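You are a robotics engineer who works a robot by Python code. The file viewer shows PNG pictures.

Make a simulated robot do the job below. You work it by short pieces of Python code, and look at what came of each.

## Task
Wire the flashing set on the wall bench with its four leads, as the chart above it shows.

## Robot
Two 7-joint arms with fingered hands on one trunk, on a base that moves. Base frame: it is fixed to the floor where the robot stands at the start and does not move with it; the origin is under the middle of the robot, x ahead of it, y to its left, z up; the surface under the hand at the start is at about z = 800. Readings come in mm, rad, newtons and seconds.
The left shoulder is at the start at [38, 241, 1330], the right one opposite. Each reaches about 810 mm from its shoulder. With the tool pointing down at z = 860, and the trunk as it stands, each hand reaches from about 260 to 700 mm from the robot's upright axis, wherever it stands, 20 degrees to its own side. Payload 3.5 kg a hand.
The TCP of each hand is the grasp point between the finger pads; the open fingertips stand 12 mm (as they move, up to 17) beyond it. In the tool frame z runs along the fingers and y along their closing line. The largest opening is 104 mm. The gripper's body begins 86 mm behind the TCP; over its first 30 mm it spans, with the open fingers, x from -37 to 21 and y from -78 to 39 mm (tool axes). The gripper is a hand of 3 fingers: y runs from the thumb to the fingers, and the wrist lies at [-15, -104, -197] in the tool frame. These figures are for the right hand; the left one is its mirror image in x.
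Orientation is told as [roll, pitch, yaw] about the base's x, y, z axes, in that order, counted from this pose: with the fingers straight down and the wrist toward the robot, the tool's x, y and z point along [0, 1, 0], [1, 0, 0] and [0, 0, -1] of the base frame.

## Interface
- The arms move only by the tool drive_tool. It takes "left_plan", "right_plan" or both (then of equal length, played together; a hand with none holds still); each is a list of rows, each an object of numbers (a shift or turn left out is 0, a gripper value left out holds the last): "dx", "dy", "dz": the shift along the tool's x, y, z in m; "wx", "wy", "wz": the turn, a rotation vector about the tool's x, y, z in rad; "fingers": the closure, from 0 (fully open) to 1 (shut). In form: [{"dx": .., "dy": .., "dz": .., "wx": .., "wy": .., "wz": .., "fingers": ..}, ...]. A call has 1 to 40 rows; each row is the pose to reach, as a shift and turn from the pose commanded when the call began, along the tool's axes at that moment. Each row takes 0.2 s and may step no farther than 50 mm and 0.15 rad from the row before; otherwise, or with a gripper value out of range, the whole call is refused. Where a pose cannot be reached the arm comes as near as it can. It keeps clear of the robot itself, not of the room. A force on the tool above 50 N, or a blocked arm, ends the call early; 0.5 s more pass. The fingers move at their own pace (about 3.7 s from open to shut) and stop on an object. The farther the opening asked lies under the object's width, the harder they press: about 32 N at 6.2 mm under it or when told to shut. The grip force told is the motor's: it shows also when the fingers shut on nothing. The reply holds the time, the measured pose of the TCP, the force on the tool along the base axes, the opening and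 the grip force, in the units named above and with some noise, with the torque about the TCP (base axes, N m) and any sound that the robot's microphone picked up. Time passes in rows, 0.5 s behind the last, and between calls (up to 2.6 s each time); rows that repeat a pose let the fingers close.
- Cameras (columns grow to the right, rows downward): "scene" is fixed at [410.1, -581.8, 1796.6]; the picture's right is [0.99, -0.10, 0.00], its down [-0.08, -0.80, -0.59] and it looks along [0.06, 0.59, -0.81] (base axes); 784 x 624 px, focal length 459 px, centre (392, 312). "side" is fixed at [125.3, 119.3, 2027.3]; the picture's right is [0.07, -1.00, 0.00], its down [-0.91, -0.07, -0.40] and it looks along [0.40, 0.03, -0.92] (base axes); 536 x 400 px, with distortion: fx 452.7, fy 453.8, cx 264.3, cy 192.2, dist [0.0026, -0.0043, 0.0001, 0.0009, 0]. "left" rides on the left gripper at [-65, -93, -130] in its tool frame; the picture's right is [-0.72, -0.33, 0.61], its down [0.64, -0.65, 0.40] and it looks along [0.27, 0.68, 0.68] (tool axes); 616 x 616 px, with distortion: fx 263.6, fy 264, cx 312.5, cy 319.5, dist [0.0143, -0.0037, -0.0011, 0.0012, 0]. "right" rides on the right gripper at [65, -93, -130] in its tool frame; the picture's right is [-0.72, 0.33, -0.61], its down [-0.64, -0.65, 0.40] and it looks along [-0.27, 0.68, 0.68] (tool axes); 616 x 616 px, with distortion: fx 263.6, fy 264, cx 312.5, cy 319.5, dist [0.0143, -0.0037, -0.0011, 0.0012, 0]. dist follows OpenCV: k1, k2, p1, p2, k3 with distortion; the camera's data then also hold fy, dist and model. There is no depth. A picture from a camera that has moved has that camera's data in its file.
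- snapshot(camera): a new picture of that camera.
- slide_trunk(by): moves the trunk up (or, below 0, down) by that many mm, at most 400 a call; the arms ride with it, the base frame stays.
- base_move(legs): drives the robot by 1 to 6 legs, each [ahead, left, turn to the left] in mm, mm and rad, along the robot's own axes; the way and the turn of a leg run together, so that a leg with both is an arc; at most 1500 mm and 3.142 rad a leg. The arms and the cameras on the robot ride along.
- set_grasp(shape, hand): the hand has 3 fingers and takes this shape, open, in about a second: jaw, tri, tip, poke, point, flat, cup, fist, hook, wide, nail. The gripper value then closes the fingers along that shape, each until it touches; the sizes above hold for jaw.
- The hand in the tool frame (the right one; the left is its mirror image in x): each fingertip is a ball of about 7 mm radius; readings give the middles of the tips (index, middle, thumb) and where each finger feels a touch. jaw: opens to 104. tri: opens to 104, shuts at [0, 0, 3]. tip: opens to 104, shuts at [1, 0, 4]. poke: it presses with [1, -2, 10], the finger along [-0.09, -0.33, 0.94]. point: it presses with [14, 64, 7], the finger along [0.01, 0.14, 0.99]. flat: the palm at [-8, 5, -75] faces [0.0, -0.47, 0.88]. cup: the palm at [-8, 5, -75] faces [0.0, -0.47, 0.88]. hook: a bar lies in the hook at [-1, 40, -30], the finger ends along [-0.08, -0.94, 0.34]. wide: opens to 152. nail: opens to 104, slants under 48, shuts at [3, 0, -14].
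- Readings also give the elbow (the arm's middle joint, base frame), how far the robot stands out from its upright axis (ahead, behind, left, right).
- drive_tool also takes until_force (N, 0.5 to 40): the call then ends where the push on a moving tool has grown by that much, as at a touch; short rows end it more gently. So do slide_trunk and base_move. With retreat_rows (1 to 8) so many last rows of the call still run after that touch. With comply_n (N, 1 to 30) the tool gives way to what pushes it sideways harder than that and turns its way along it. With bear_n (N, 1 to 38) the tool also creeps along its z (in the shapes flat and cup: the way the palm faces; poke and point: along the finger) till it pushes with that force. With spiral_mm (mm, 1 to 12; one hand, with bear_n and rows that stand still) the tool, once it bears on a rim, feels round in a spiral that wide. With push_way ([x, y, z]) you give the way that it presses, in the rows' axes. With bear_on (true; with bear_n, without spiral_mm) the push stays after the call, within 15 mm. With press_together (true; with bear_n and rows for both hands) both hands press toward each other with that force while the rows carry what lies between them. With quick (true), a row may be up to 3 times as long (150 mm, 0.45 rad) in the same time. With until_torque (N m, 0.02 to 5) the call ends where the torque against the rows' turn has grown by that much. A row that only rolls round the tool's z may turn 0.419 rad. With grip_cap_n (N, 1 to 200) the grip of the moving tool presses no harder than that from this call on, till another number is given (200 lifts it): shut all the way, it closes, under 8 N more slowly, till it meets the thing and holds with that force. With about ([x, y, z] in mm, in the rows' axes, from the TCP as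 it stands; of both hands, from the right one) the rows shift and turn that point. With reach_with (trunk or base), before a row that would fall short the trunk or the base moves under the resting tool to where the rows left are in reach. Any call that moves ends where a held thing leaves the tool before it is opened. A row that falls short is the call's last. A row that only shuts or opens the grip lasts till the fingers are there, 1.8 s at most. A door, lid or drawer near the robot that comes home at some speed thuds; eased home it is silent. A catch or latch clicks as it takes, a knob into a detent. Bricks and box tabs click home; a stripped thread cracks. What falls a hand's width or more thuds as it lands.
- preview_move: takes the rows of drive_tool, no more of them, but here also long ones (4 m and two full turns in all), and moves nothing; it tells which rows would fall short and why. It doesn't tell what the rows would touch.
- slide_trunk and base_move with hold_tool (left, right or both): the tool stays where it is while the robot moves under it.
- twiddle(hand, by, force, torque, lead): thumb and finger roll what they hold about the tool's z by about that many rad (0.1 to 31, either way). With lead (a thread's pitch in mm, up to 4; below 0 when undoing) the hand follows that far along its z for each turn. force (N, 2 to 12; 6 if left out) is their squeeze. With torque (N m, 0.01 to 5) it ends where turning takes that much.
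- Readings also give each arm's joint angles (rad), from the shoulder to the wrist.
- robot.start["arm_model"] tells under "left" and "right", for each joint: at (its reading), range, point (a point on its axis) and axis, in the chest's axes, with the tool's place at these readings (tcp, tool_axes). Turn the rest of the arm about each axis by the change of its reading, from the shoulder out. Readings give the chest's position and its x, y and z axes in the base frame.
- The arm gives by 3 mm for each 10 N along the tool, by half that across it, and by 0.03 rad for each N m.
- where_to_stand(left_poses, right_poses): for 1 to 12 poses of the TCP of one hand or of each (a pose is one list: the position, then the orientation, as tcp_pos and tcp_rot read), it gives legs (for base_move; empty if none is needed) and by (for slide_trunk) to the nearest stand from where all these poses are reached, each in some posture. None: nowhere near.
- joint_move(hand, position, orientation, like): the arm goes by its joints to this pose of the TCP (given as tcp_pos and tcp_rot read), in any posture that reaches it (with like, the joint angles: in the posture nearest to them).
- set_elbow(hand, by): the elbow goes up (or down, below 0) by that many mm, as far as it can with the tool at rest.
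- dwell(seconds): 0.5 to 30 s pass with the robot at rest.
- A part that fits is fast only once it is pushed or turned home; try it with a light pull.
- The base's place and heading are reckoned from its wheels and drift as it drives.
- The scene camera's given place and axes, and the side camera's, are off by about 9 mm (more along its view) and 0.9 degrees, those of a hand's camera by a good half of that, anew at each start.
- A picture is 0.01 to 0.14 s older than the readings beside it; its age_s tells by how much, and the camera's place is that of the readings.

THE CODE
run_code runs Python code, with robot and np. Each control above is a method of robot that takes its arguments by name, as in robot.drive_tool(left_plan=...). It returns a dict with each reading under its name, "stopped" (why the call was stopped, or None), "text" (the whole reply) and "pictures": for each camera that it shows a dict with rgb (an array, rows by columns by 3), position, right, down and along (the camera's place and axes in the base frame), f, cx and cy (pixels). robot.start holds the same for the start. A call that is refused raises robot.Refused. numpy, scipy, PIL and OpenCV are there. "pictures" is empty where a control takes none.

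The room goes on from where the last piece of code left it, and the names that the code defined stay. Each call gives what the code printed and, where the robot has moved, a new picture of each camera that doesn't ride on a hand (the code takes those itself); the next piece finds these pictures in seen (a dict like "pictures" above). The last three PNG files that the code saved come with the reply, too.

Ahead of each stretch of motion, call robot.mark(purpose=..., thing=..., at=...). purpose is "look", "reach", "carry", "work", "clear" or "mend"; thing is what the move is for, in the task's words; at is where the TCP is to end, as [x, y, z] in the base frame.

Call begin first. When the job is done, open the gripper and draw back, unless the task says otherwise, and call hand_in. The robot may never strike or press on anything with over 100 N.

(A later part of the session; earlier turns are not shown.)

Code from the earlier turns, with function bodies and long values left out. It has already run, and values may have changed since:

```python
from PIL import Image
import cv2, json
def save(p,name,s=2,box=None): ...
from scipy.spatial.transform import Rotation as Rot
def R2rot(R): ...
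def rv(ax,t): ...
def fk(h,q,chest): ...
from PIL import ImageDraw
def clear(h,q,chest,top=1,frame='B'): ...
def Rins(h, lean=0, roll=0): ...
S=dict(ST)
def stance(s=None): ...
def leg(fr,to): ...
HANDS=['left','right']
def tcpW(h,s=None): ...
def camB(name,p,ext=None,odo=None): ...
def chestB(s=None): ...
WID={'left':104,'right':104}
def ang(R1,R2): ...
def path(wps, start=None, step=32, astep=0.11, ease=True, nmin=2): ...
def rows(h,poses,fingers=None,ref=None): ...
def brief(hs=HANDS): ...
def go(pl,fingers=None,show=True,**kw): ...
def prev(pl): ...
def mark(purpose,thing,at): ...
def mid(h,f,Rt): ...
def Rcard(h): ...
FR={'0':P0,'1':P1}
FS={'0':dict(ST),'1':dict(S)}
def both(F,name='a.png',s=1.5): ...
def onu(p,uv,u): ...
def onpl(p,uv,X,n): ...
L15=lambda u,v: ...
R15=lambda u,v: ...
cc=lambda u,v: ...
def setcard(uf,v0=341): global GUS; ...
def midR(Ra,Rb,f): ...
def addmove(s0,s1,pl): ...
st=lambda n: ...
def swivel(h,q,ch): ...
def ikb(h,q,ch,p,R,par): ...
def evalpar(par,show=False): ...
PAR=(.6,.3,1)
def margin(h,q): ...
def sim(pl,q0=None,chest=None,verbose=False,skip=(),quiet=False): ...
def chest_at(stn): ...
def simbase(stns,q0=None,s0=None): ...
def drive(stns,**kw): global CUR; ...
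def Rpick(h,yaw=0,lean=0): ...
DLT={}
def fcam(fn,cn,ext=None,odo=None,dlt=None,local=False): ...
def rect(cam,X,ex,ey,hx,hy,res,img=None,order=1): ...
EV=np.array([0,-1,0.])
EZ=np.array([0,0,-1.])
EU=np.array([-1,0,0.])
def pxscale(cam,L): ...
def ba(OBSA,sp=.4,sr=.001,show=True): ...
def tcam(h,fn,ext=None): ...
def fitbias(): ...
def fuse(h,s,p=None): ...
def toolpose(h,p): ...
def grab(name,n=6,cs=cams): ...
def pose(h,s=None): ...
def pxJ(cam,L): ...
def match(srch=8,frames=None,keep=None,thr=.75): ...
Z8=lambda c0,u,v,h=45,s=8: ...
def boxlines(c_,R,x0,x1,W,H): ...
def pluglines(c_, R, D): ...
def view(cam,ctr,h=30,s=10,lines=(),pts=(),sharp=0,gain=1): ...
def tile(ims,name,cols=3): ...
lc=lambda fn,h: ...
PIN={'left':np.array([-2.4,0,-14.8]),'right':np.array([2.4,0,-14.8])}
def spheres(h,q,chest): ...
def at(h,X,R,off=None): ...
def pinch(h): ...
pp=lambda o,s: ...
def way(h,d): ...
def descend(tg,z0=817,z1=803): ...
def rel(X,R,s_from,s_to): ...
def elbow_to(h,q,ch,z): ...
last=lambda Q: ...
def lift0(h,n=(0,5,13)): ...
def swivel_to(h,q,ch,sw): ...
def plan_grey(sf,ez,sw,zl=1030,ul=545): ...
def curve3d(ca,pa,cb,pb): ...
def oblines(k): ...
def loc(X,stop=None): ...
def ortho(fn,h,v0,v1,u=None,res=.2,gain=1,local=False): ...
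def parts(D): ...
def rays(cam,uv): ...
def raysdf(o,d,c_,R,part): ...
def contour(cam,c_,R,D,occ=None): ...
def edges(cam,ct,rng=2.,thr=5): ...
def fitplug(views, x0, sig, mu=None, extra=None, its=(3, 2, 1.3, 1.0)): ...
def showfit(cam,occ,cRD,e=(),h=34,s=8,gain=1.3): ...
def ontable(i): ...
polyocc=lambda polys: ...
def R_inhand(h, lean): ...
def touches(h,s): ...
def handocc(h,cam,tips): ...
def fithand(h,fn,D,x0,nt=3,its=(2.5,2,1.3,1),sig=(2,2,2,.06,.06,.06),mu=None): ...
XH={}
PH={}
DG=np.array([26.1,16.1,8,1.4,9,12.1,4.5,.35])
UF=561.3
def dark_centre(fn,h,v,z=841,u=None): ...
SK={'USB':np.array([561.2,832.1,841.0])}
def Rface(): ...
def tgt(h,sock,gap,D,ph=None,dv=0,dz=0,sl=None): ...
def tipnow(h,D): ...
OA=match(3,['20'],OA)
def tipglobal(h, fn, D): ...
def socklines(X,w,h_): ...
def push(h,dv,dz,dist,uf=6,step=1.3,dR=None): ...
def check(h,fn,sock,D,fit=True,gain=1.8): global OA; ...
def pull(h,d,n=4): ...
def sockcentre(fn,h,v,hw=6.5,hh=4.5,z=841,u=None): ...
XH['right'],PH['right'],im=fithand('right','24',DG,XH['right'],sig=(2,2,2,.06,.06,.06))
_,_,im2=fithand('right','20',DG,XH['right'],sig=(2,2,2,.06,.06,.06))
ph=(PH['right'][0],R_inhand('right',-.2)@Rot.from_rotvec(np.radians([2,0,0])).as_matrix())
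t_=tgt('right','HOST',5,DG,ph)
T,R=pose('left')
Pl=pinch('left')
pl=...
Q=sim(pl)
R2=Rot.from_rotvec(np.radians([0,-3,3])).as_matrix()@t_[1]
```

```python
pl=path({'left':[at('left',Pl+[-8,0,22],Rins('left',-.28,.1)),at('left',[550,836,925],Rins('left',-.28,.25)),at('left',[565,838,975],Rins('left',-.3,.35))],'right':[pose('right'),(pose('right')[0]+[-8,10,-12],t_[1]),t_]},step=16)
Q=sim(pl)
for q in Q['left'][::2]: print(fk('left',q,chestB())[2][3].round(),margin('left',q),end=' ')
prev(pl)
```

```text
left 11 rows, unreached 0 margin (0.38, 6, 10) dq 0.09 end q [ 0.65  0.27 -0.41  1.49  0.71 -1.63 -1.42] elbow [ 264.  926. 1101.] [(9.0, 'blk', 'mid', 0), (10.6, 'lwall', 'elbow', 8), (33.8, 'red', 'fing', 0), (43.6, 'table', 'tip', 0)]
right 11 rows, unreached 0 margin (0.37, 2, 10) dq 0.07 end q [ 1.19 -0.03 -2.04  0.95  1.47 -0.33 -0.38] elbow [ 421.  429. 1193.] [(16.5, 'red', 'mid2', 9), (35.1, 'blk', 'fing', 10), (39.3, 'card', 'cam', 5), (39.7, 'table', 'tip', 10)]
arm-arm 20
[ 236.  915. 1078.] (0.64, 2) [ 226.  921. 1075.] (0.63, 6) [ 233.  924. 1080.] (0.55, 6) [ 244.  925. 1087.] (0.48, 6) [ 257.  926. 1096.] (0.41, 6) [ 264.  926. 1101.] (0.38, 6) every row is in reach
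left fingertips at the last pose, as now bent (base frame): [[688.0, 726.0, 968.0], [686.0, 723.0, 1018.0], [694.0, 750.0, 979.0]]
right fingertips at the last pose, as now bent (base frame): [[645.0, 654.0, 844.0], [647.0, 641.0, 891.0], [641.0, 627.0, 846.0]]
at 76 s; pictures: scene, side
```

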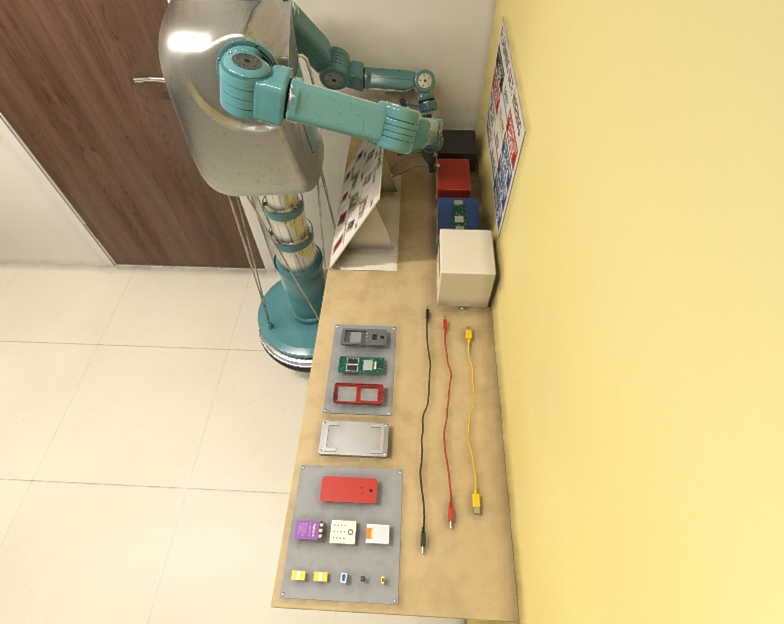

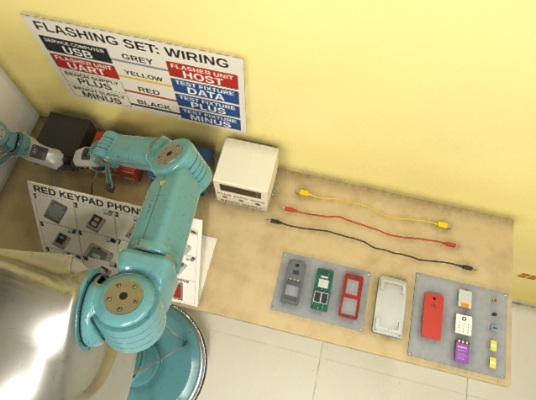

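```python
out_=[]
for yaw in (0,.5,1.0):
  for lean in (-.5,-.3,0):
    for roll in (-.1,.15):
      for uv in ((560,810),(590,810),(560,790)):
        Re=rv([0,0,1],yaw)@Rins('left',lean,roll)
        p_=path({'left':[at('left',Pl+[-6,0,22],midR(R,Re,.05)),at('left',[548,822,915],midR(R,Re,.5)),at('left',[*uv,990],Re)]},step=25,start={'left':(T,R)})
        q=np.array(S['left_joint angles']);ev=[];cl_=[];mg=[]
        for p,Rr in p_['left']:
            q,ok=ikb('left',q,chestB(),p,Rr,PAR);ev.append(fk('left',q,chestB())[2][3][1]);mg.append(margin('left',q)[0]);cl_.append(min(x_[0] for x_ in clear('left',q,chestB(),12) if x_[1] in('card','lwall')))
        out_.append((-min(cl_),round(max(ev)),round(ev[-1]),yaw,lean,roll,uv,min(mg)))
for o in sorted(out_)[:10]: print(o)
```

```text
(np.float64(-18.2), 919, 863, 1.0, 0, 0.15, (560, 790), 0.37)
(np.float64(-18.2), 919, 872, 1.0, 0, 0.15, (590, 810), 0.43)
(np.float64(-18.2), 919, 875, 1.0, 0, 0.15, (560, 810), 0.37)
(np.float64(-17.9), 919, 854, 1.0, -0.3, 0.15, (590, 810), 0.43)
(np.float64(-17.9), 919, 857, 1.0, -0.3, 0.15, (560, 810), 0.45)
(np.float64(-17.8), 919, 860, 1.0, 0, -0.1, (560, 790), 0.45)
(np.float64(-17.8), 919, 870, 1.0, 0, -0.1, (590, 810), 0.47)
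(np.float64(-17.8), 919, 871, 1.0, 0, -0.1, (560, 810), 0.48)
(np.float64(-17.7), 919, 891, 0.5, 0, 0.15, (560, 790), 0.33)
(np.float64(-17.7), 919, 895, 0.5, 0, 0.15, (590, 810), 0.38)
at 76 s; pictures: none, as the robot has not moved
```

```python
Re=rv([0,0,1],1.0)@Rins('left',-.15,.15)
pl=path({'left':[at('left',Pl+[-6,0,22],midR(R,Re,.05)),at('left',[548,826,915],midR(R,Re,.5)),at('left',[595,820,1015],Re)],'right':[pose('right'),(pose('right')[0]+[-6,4,-6],t_[1]),t_]},step=18,astep=.09)
Q=sim(pl);txt=robot.preview_move(**{h+'_plan':rows(h,ps) for h,ps in pl.items()})['text'];print(txt)
print(max(fk('left',q,chestB())[2][3][1] for q in Q['left']))
if txt.startswith('every'):
    for h in HANDS: pl[h]=[pose(h)]+pl[h]
    mark('carry','grey lead to flasher unit HOST',t_[0])
    go(pl,{'left':.76,'right':1})
    check('right','25','HOST',DG,gain=1.3);both(FR['25'],'b.png')
```

```text
left 15 rows, unreached 0 margin (0.4, 6, 14) dq 0.11 end q [ 0.63  0.06 -0.21  1.56  0.31 -1.61 -0.5 ] elbow [ 273.  871. 1092.] [(8.4, 'blk', 'mid', 0), (18.5, 'lwall', 'elbow', 2), (33.3, 'red', 'fing', 0), (45.4, 'table', 'tip', 0)]
right 15 rows, unreached 0 margin (0.37, 2, 14) dq 0.06 end q [ 1.19 -0.03 -2.04  0.95  1.47 -0.33 -0.38] elbow [ 421.  429. 1192.] [(16.3, 'red', 'mid2', 13), (35.0, 'blk', 'fing', 14), (38.3, 'card', 'cam', 7), (39.7, 'table', 'tip', 14)]
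arm-arm 21
every row is in reach
left fingertips at the last pose, as now bent (base frame): [[725.0, 705.0, 1010.0], [724.0, 714.0, 1059.0], [707.0, 725.0, 1016.0]]
right fingertips at the last pose, as now bent (base frame): [[645.0, 654.0, 844.0], [647.0, 641.0, 891.0], [641.0, 627.0, 846.0]]
918.5344803914236
t 80.5 stopped None stance [ 91.07 586.71   0.15] chest z 1329.7
  | right_touch: [[2.2, 7.0, -8.4], -, [1.8, -8.2, -11.3]]
  | left joints allow a turn about the tool's z of: [1.222, -2.443]
  | right joints allow a turn about the tool's z of: [0.0, 0.0]
  | stops so far: 1
left pos [596.5  824.04 999.58] rpy [0.152, 0.154, -0.573] F [-0.31  0.66 -0.2 ] M [-0.03 -0.02  0.05] w 24.6 grip 0.0
   q [ 0.69  0.23 -0.42  1.55  0.49 -1.53 -0.33] elbow [ 274.  917. 1106.] tips [[-2.3, 19.7, -13.4], [9.4, -4.9, -46.4], [-1.9, -21.0, -14.4]]
right pos [538.27 736.42 833.11] rpy [-0.201, 0.036, 1.567] F [-0.36 -0.26  0.  ] M [ 0.   -0.02 -0.01] w 8.7 grip 18.1
   q [ 1.19 -0.03 -2.03  0.95  1.46 -0.34 -0.39] elbow [ 419.  428. 1192.] tips [[6.4, 11.0, -13.2], [-8.4, -1.6, -57.6], [2.5, -13.6, -15.3]]
matches 1 dlt [ 1.    0.1   0.08  0.   -0.   -0.  ] odo [ 1.4  -3.43  9.9 ]
right 25 front [-11.85   0.25  -5.66] roll,pitch,yaw deg [-0.41  1.87  3.81] +- [0.3  0.38 0.47] [1.69 0.61 0.74] tip [-20.59   0.84  -3.59] ymid -0.9 58
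tip - socket [-6.53  2.18 -0.3 ] angles [-2.48  1.85  4.1 ] by readings [-7.5   2.14 -0.39]
view origin 288 336
view origin 186 234
at 81 s; pictures: scene, side, a.png, b.png
```

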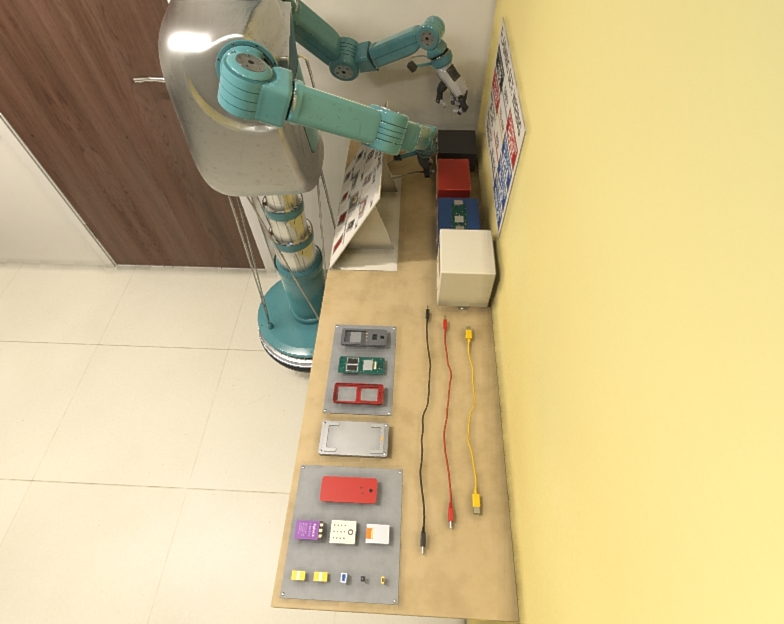

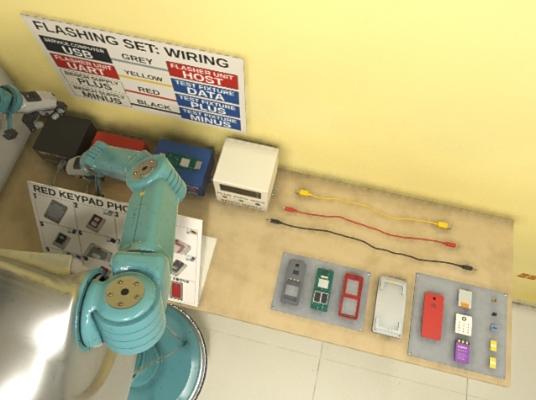

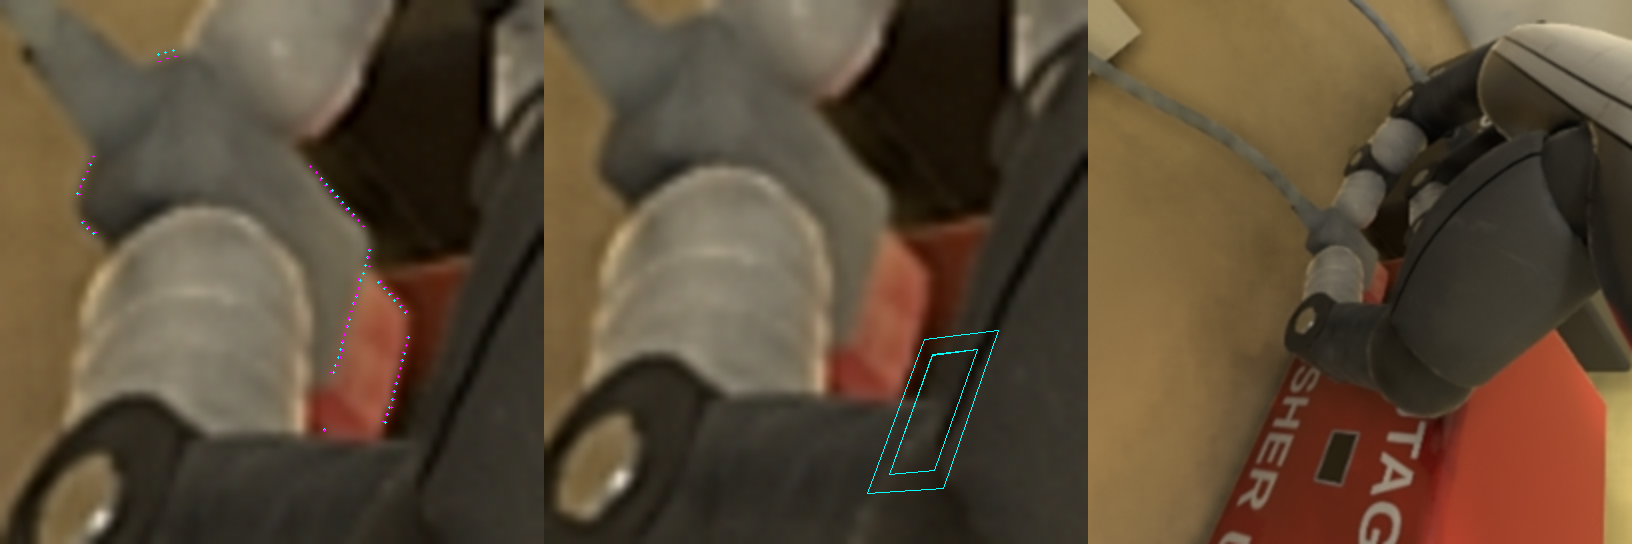

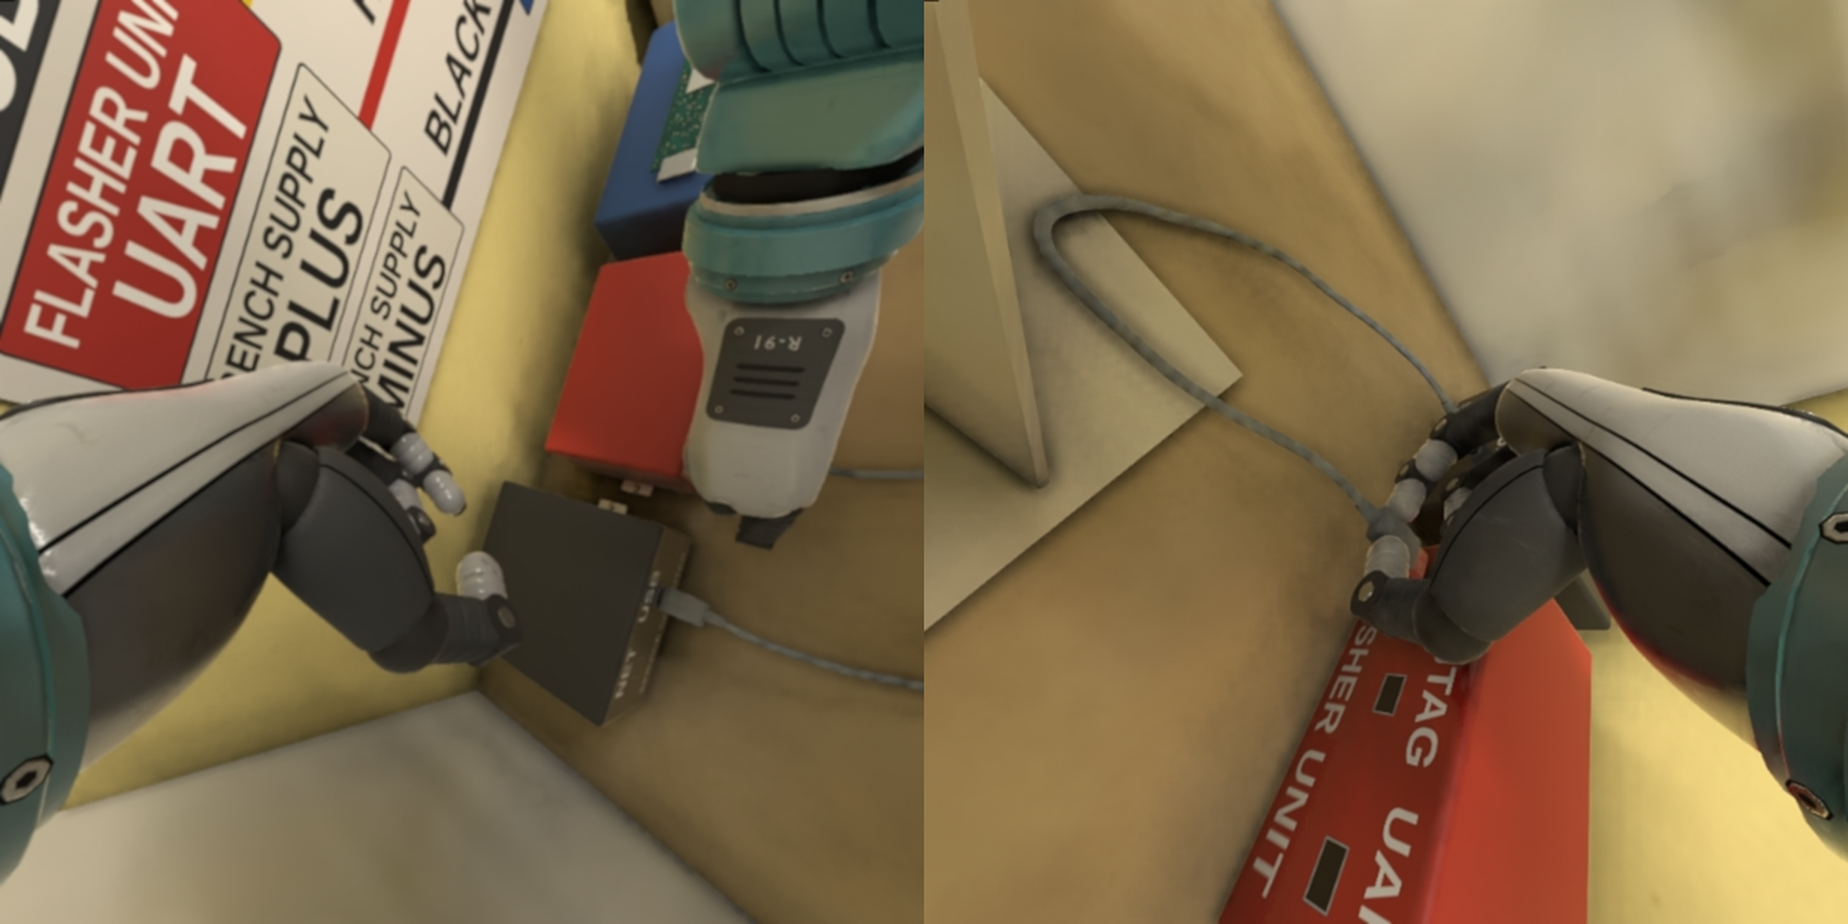

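```python
print([sockcentre('25','right',v) for v in (632.3,682.3)])
c25=fcam('25','left')
pl_=pluglines(SK['USB'],np.eye(3),(26,16,8,9,12,4.5))[:12]
tile([view(c25,SK['USB']-[10,0,0],32,10,sharp=1,gain=1.7),view(c25,SK['USB']-[10,0,0],32,10,pl_,sharp=1,gain=1.7)],'a.png')
addmove(FS['24'],FS['25'],{'left':pl['left'][1:]})
addmove(FS['18'],FS['19'],path({'left':[at('left',[548,812,950],Rins('left',-.3)),pose('left',FS['19'])]},start={'left':pose('left',FS['18'])},step=22))
addmove(FS['13'],FS['14'],path({'right':[pose('right',FS['14'])]},start={'right':pose('right',FS['13'])},step=18,astep=.08))
addmove(FS['14'],FS['15'],path({'right':[pose('right',FS['15'])]},start={'right':pose('right',FS['14'])},step=2))
addmove(FS['6'],FS['7'],path({h:[pose(h,FS['7'])] for h in HANDS},start={h:pose(h,FS['6']) for h in HANDS}))
addmove(FS['24'],FS['25'],{'right':pl['right'][1:]})
evalpar((0,.4,1),True)
res_=[]
for m in (.3,.4,.5,.6):
    for pw in (1,2):
        for k in (.05,.1,.2,.5,1):
            e=evalpar((k,m,pw));res_.append((np.sqrt((e**2).mean()),(k,m,pw),e.round()))
for x_ in sorted(res_,key=lambda t:t[0])[:4]: print(x_)
```

```text
[array([561.3 , 632.25, 841.55,   0.73]), array([561.3 , 682.25, 841.45,   0.97])]
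view origin 418 369
view origin 418 369
right 13 31.9 25.7 21.1 [ 0.13  0.37 -0.    1.74  0.92 -1.48  0.59]
left 13 5.2 18.5 -1.6 [ 0.33  0.34  0.14  1.47  0.83 -1.68  0.23]
left 6 18.5 16.7 16.5 [ 0.26  0.27  0.09  1.51  0.78 -1.61  0.27]
right 6 25.7 22.3 22.2 [ 0.09  0.29 -0.07  1.73  0.84 -1.39  0.59]
left 19 16.7 21.0 20.6 [-0.05  0.26  0.2   1.86  0.81 -1.62  0.34]
right 19 22.3 25.8 25.5 [-0.09  0.33 -0.05  1.91  0.86 -1.4   0.59]
left 9 21.0 37.0 26.9 [ 0.17  0.65  0.11  2.18  0.86 -1.74  0.54]
right 9 25.8 33.6 34.4 [ 0.23  0.55 -0.09  2.27  0.74 -1.76  0.72]
left 15 22.7 25.4 9.9 [ 0.69  0.23 -0.42  1.55  0.49 -1.53 -0.33]
left 10 14.5 22.4 17.5 [ 0.43  0.26 -0.23  1.31  0.98 -1.38 -1.71]
right 9 27.9 22.1 11.5 [ 0.53 -0.08 -0.84  1.03 -0.37 -1.42  1.27]
right 11 22.2 37.4 22.4 [ 0.63 -0.03 -1.08  0.95 -0.18 -1.38  1.44]
left 10 36.9 34.4 30.1 [ 0.49  0.34 -0.53  1.4   0.14 -1.08  0.49]
right 10 33.6 30.3 29.6 [ 0.52  0.24 -0.58  1.36  0.12 -1.08  0.55]
right 15 105.6 101.3 101.9 [ 1.19 -0.03 -2.03  0.95  1.46 -0.34 -0.39]
(np.float64(5.837001203349321), (0.2, 0.5, 1), array([-7.,  6., -4.,  0., -8.,  0., -1., -5., 14.,  1.,  6.,  8.,  2., -1.,  1.]))
(np.float64(5.885033389519863), (0.5, 0.5, 2), array([-10.,   0.,  -2.,   0.,  -5.,   0.,  -1.,  -4.,  15.,   2.,   7.,   9.,   3.,  -1.,  -0.]))
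(np.float64(6.067606732314017), (0.2, 0.6, 2), array([-4.,  9., -2.,  0., -6.,  0.,  2., -3., 14.,  2.,  8., 11.,  3., -1.,  1.]))
(np.float64(6.1030900898668055), (0.5, 0.4, 1), array([-13.,  -3.,  -2.,   0.,  -1.,   0.,  -4.,  -5.,  15.,   2.,   5.,   7.,   2.,  -2.,  -0.]))
at 81 s; pictures: a.png
```

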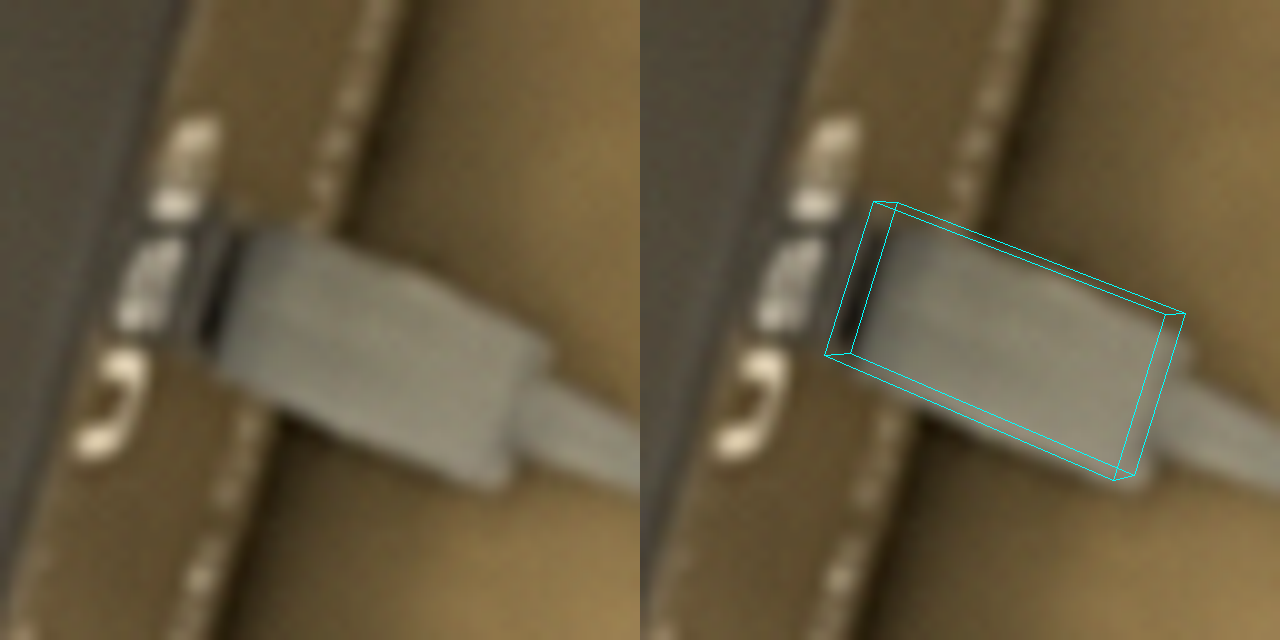

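```python
print(c25['position'],[k[0] for k in OA if k[1:]==('25','left')],DLT.get(('25','left')))
tile([ortho('4','left',780,930,gain=2),ortho('25','left',780,930,gain=2)],'a.png')
def topview(fn,h,X,zt,gain=1.7,hx=16,hy=22):
    cam=fcam(fn,h);im=rect(cam,[X[0]-12,X[1],zt],EV,EU,hx,hy,.1,order=3).astype(float)
    im=Image.fromarray(np.clip(im*gain,0,255).astype(np.uint8));d=ImageDraw.Draw(im)
    for du in range(-32,10,2): y_=(hy-12-du)/.1;d.line([(0,y_),(30 if du==0 else 8,y_)],fill='cyan');d.text((10,y_-5),str(du),fill='cyan')
    d.line([(hx*10,0),(hx*10,20)],fill='cyan')
    return np.array(im)
save(topview('25','left',SK['USB'],845),'b.png',2)
```

```text
[ 484.6   795.1  1132.31] ['ch650_975', 'ch650_1030', 'ch710_975', 'ch710_1030', 'ch710_1085', 'labUSB', 'labNET'] [-0.34  0.09  0.5  -0.   -0.   -0.  ]
at 81 s; pictures: a.png, b.png
```

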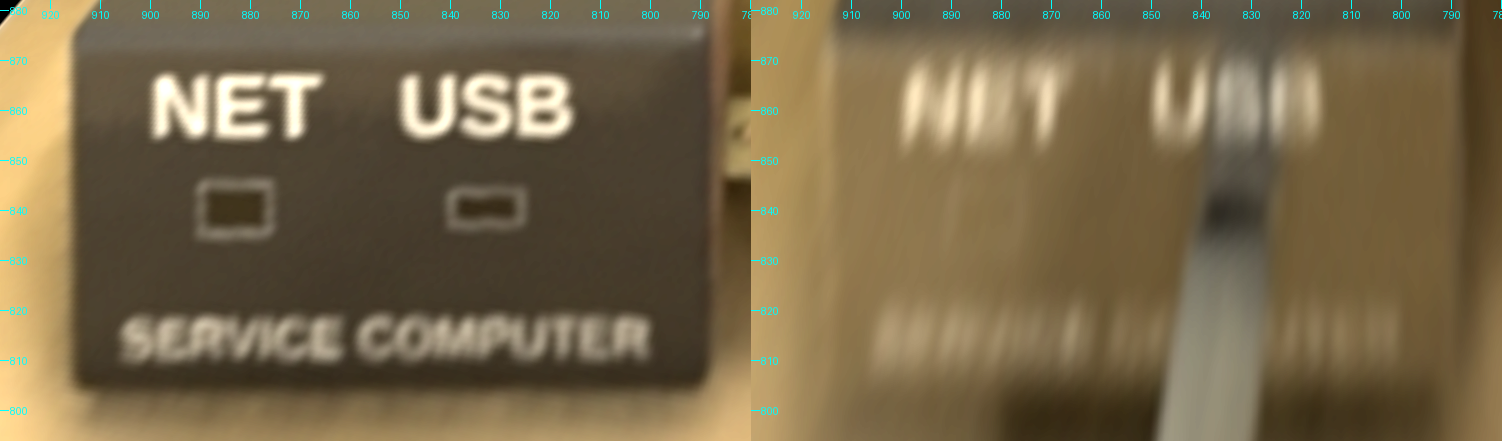

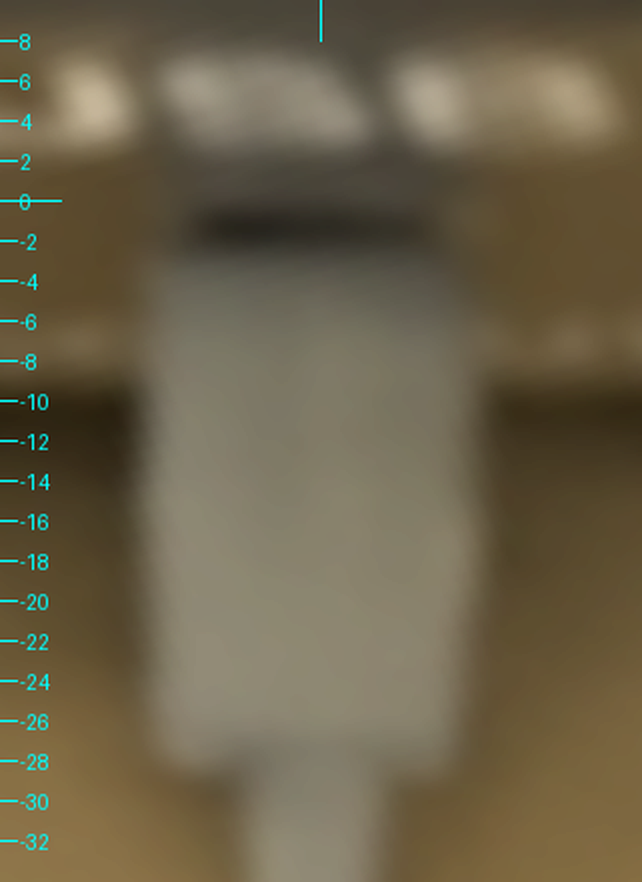

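```python
PAR=(.25,.5,1)
mark('work','grey lead to flasher unit HOST',pose('right')[0]+[16,-2,0])
push('right',-2.0,.1,17,4.5,dR=[1.5,-2,-1.5])
check('right','26','HOST',DG,gain=1.3);
```

```text
t 83.7 stopped stopped in row 12 (right hand): the force on the tool changed by as much as was asked; the commanded pose now lies on the row's line, as far along as the tool got stance [ 91.17 586.73   0.15] chest z 1330.6
  | right_touch: [[3.6, 6.8, -8.5], -, [3.6, -9.2, -11.0]]
  | right joints allow a turn about the tool's z of: [0.0, 0.0]
  | stops so far: 1
  | stopped in row 12 (right hand): the force on the tool changed by as much as was asked; the commanded pose now lies on the row's line, as far along as the tool got
right pos [550.66 735.63 832.81] rpy [-0.232, 0.007, 1.536] F [-0.59  1.12 -0.5 ] M [0.03 0.01 0.05] w 9.4 grip 18.0
   q [ 1.18 -0.02 -2.02  0.94  1.37 -0.3  -0.31] elbow [ 420.  425. 1190.] tips [[6.4, 11.0, -13.2], [-8.4, -1.6, -57.6], [3.5, -13.6, -15.2]]
matches 1 dlt [-0.16  0.15  0.13  0.    0.   -0.  ] odo [ 1.33 -3.36  9.94]
right 26 front [-10.97  -0.3   -5.18] roll,pitch,yaw deg [-1.48  2.33  2.15] +- [0.36 0.51 0.67] [2.92 1.51 1.43] tip [-19.7    0.04  -3.03] ymid -0.9 37
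tip - socket [ 3.67  0.02 -0.68] angles [-1.9   0.54  0.71] by readings [ 3.83 -0.16 -0.81]
view origin 288 336
view origin 186 234
at 84 s; pictures: scene, side, a.png
```

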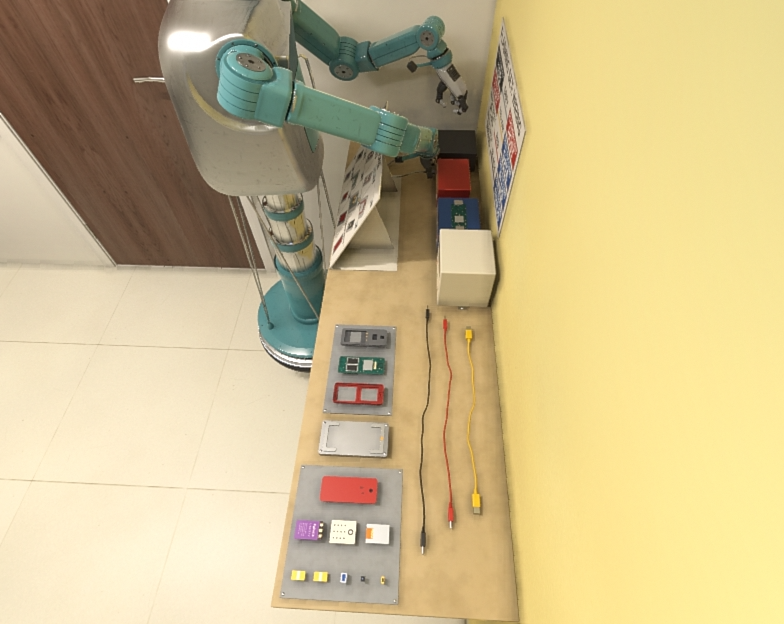

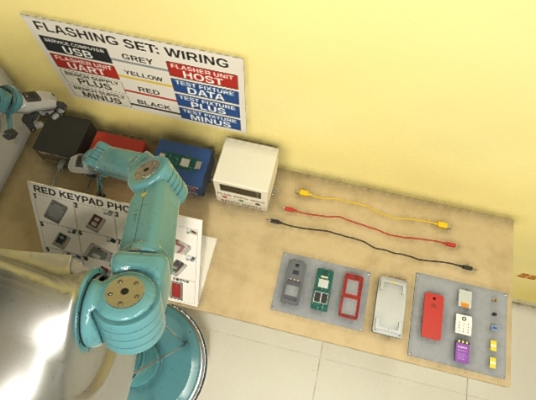

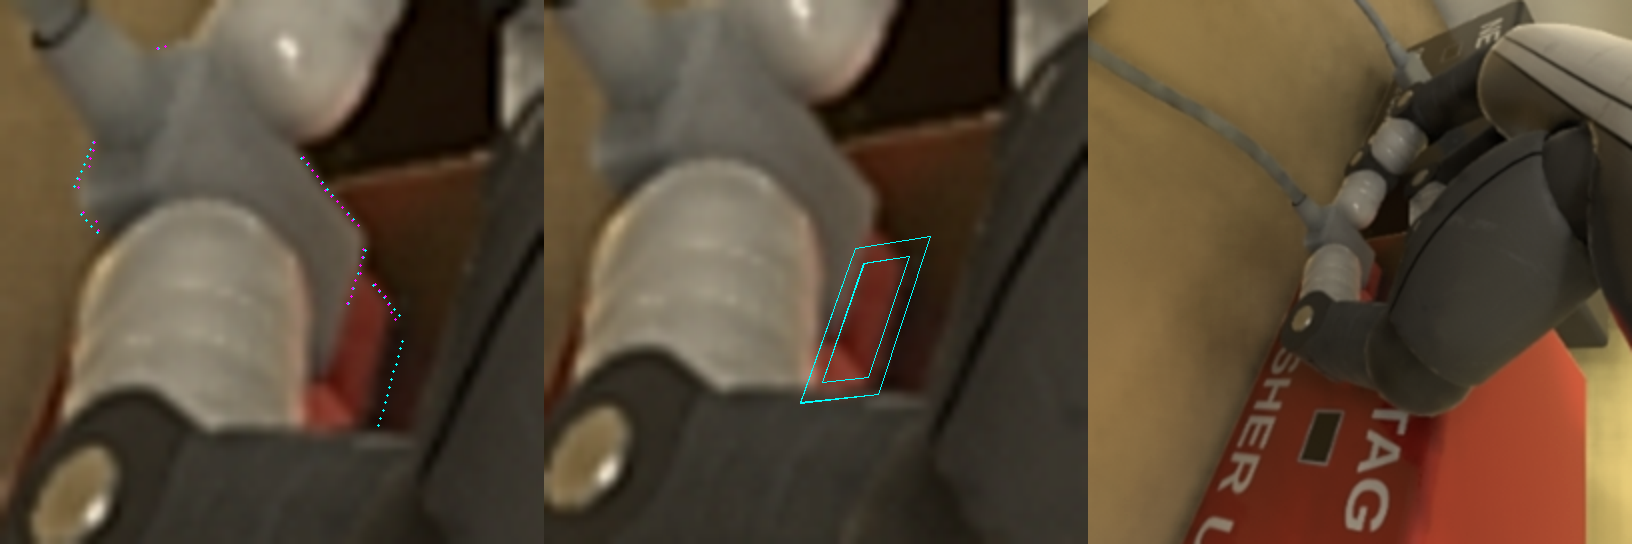

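```python
def press(h,dist,uf,dR=(0,0,0),n=9,dv=0,dz=0,hold=2,run=True):
    T,R=pose(h);off=PIN[h]+[0,0,4];X=T+R@off;Rf=Rface();ps=[]
    for i in range(1,n+1):
        R2=Rot.from_rotvec(np.radians(dR)*min(1,i/(n*.55))).as_matrix()@R;ps.append(at(h,X+Rf@[dist*i/n,dv,dz],R2,off))
    ps+=[ps[-1]]*hold;sim({h:ps})
    if run: go({h:ps},until_force=uf)
press('right',13,16,(0,-6,5),run=False)
```

```text
right 11 rows, unreached 0 margin (0.38, 2, 0) dq 0.03 end q [ 1.16 -0.01 -1.99  0.92  1.33 -0.27 -0.43] elbow [ 418.  424. 1184.] [(-3.1, 'red', 'mid', 8), (21.8, 'blk', 'fing', 8), (36.8, 'card', 'fore', 4), (40.3, 'table', 'tip', 2)]
arm-arm 117
at 84 s; pictures: none, as the robot has not moved
```

```python
press('right',13,16,(0,-6,5))
check('right','27','HOST',DG,gain=1.3);
```

```text
right 11 rows, unreached 0 margin (0.38, 2, 0) dq 0.03 end q [ 1.16 -0.01 -1.99  0.92  1.33 -0.27 -0.43] elbow [ 418.  424. 1184.] [(-3.1, 'red', 'mid', 8), (21.8, 'blk', 'fing', 8), (36.8, 'card', 'fore', 4), (40.3, 'table', 'tip', 2)]
arm-arm 117
t 86.0 stopped None stance [ 91.07 586.71   0.15] chest z 1331.4
  | left_mean force: [0.04, -0.07, -0.4]
  | right_mean force: [-11.62, 0.26, 1.06]
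  | right_touch: [[7.3, 6.3, -9.7], [-17.8, 23.3, -28.5], [7.3, -9.7, -11.1]]
  | right joints allow a turn about the tool's z of: [0.0, 0.0]
  | stops so far: 1
right pos [558.89 736.98 832.45] rpy [-0.336, 0.009, 1.628] F [-12.1   -0.94   0.8 ] M [ 0.03 -0.1   0.01] w 9.7 grip 18.0
   q [ 1.16 -0.01 -2.    0.94  1.29 -0.27 -0.39] elbow [ 415.  423. 1183.] tips [[6.4, 11.0, -13.2], [-8.4, -1.6, -57.6], [7.4, -15.1, -14.6]]
matches 1 dlt [ 0.41  0.16  0.13  0.    0.   -0.  ] odo [ 1.36 -3.34  9.94]
right 27 front [-11.55  -1.76  -4.81] roll,pitch,yaw deg [-0.6   1.31 -1.21] +- [0.91 0.75 0.89] [3.27 2.22 2.32] tip [-20.32  -1.95  -2.82] ymid -1.36 21
tip - socket [12.36  1.23  0.86] angles [-0.83 -6.51  2.59] by readings [11.96  0.94  0.73]
view origin 288 336
view origin 186 234
at 86 s; pictures: scene, side, a.png
```

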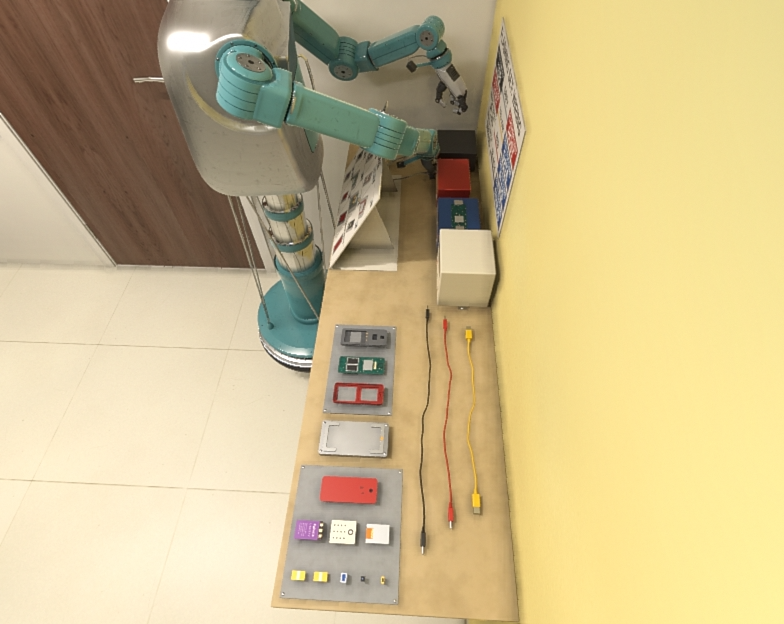

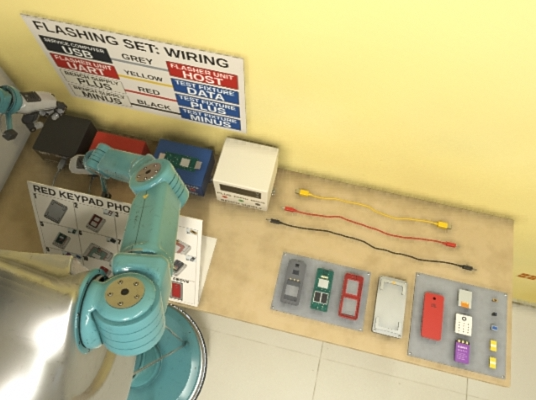

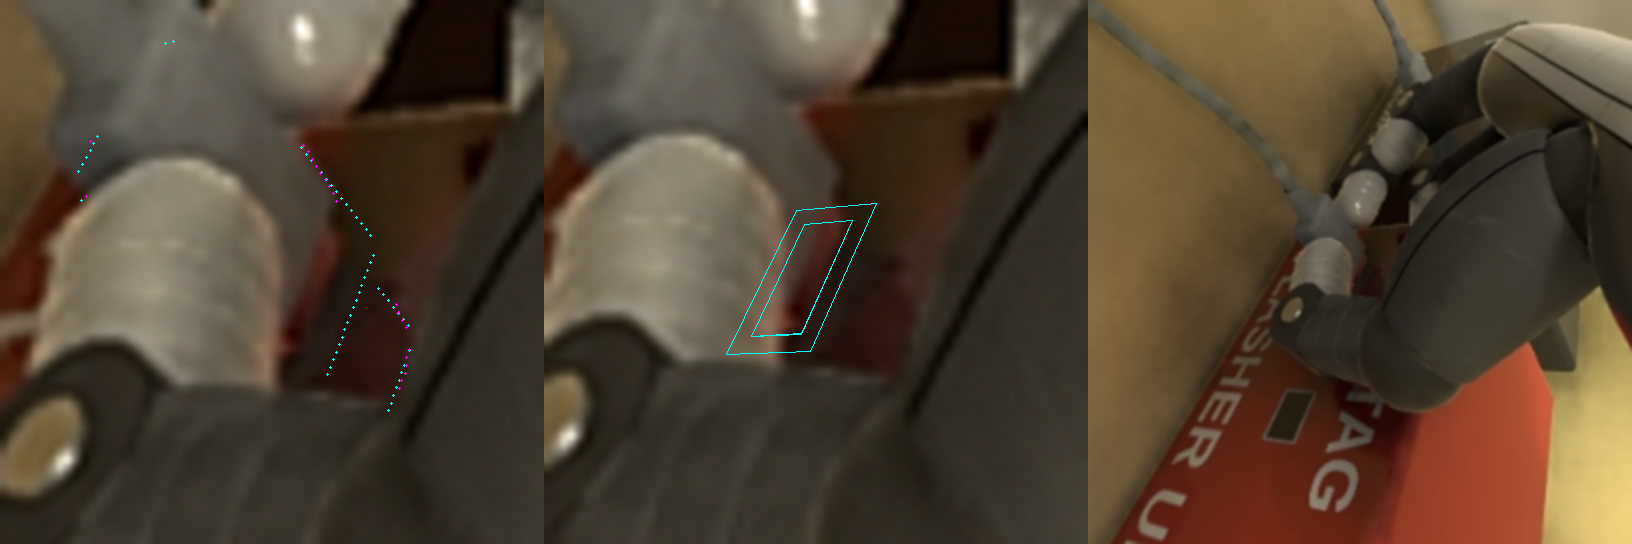

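```python
press('right',5,12,n=4)
check('right','28','HOST',DG,fit=False,gain=1.5);
```

```text
right 6 rows, unreached 0 margin (0.38, 2, 0) dq 0.04 end q [ 1.14 -0.02 -1.96  0.89  1.37 -0.28 -0.51] elbow [ 413.  425. 1181.] [(-2.3, 'red', 'mid', 3), (21.7, 'blk', 'fing', 3), (34.8, 'card', 'fore', 0), (39.4, 'table', 'tip', 0)]
arm-arm 116
t 87.4 stopped None stance [ 91.07 586.71   0.15] chest z 1329.3
  | left_mean force: [-0.08, 0.01, 0.05]
  | right_mean force: [-17.53, 0.47, 2.05]
  | right_touch: [[2.9, 6.8, -8.9], [-16.9, 22.7, -29.5], [4.3, -8.7, -10.3]]
  | right joints allow a turn about the tool's z of: [0.0, 0.0]
  | heard: snap
  | stops so far: 1
right pos [560.91 737.37 832.41] rpy [-0.338, 0.007, 1.635] F [-17.59  -2.74   1.9 ] M [ 0.09 -0.38  0.19] w 9.7 grip 17.6
   q [ 1.16 -0.02 -2.    0.92  1.35 -0.27 -0.46] elbow [ 417.  423. 1184.] tips [[5.2, 11.6, -13.9], [-9.0, -1.8, -58.5], [7.5, -15.0, -14.9]]
matches 1 dlt [-0.07 -0.08 -0.07 -0.   -0.    0.  ] odo [ 1.6  -3.33 10.24]
right 28 front [-12.37  -1.67  -5.11] roll,pitch,yaw deg [-0.67  0.18 -0.67] +- [0.61 0.85 0.79] [3.18 1.93 2.41] tip [-21.19  -1.78  -3.29] ymid -1.4 30
tip - socket [13.96  1.53  0.66] angles [-0.65 -6.64  3.04] by readings [14.04  1.47  0.73]
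view origin 288 336
view origin 186 234
at 88 s; pictures: scene, side, a.png
```

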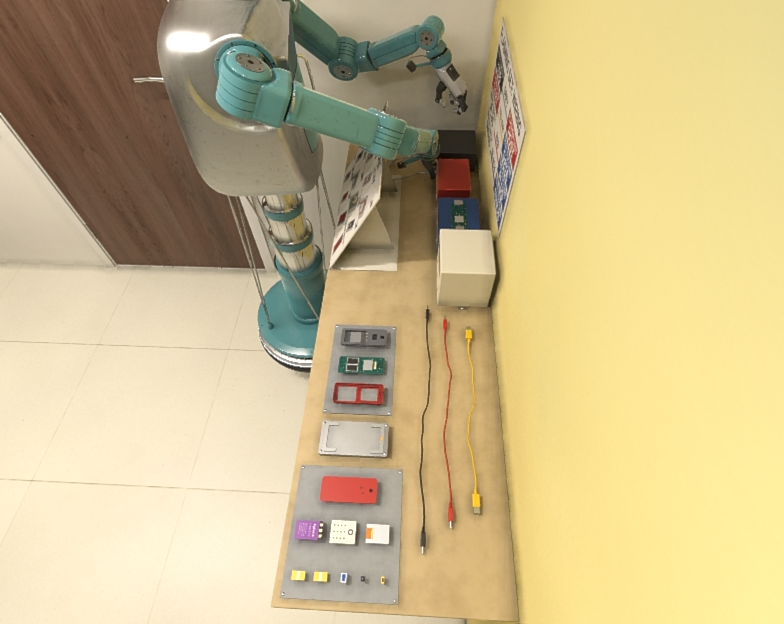

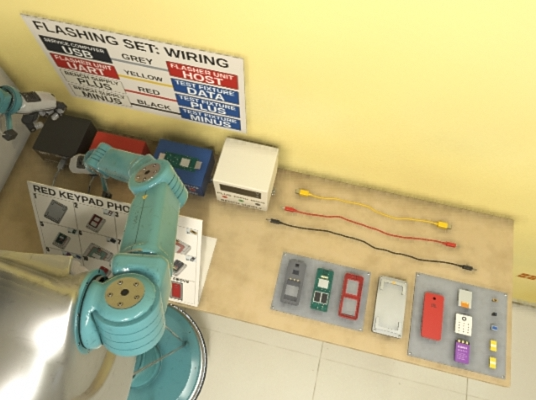

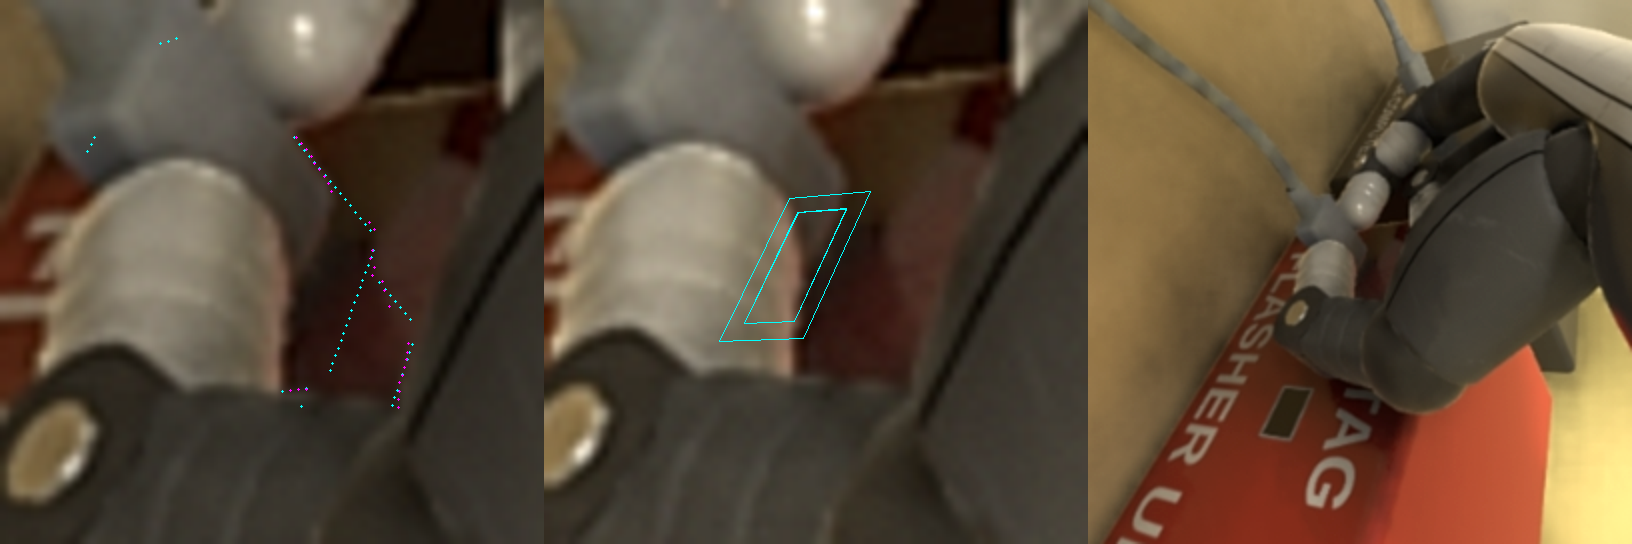

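```python
pull('right',14.5,6)
check('right','29','HOST',DG,fit=False,gain=1.5);
```

```text
t 89.2 stopped None stance [ 91.17 586.73   0.15] chest z 1329.9
  | left_mean force: [-0.11, 0.4, 0.01]
  | right_mean force: [6.07, 1.54, -1.07]
  | right_touch: [[0.5, 6.8, -8.0], -, [2.1, -8.9, -11.2]]
  | right joints allow a turn about the tool's z of: [0.0, 0.0]
  | stops so far: 1
right pos [557.59 735.3  832.87] rpy [-0.343, 0.009, 1.623] F [ 6.18  2.52 -2.  ] M [0.01 0.04 0.02] w 9.1 grip 17.6
   q [ 1.15  0.01 -1.98  0.98  1.17 -0.28 -0.29] elbow [ 418.  418. 1181.] tips [[4.5, 12.2, -12.9], [-9.0, -2.4, -57.5], [3.3, -13.7, -15.0]]
moved [-3.32 -2.07  0.45]
matches 1 dlt [ 0.37  0.19  0.16  0.    0.   -0.  ] odo [ 1.33 -3.2   9.73]
right 29 front [-10.61  -0.96  -5.12] roll,pitch,yaw deg [-2.59  2.48  0.22] +- [0.41 0.56 0.53] [2.45 1.39 1.84] tip [-19.35  -0.93  -2.95] ymid -0.91 33
tip - socket [11.05 -0.41  1.43] angles [-0.81 -6.89  2.32] by readings [10.68 -0.71  1.27]
view origin 288 336
view origin 186 234
at 89 s; pictures: scene, side, a.png
```

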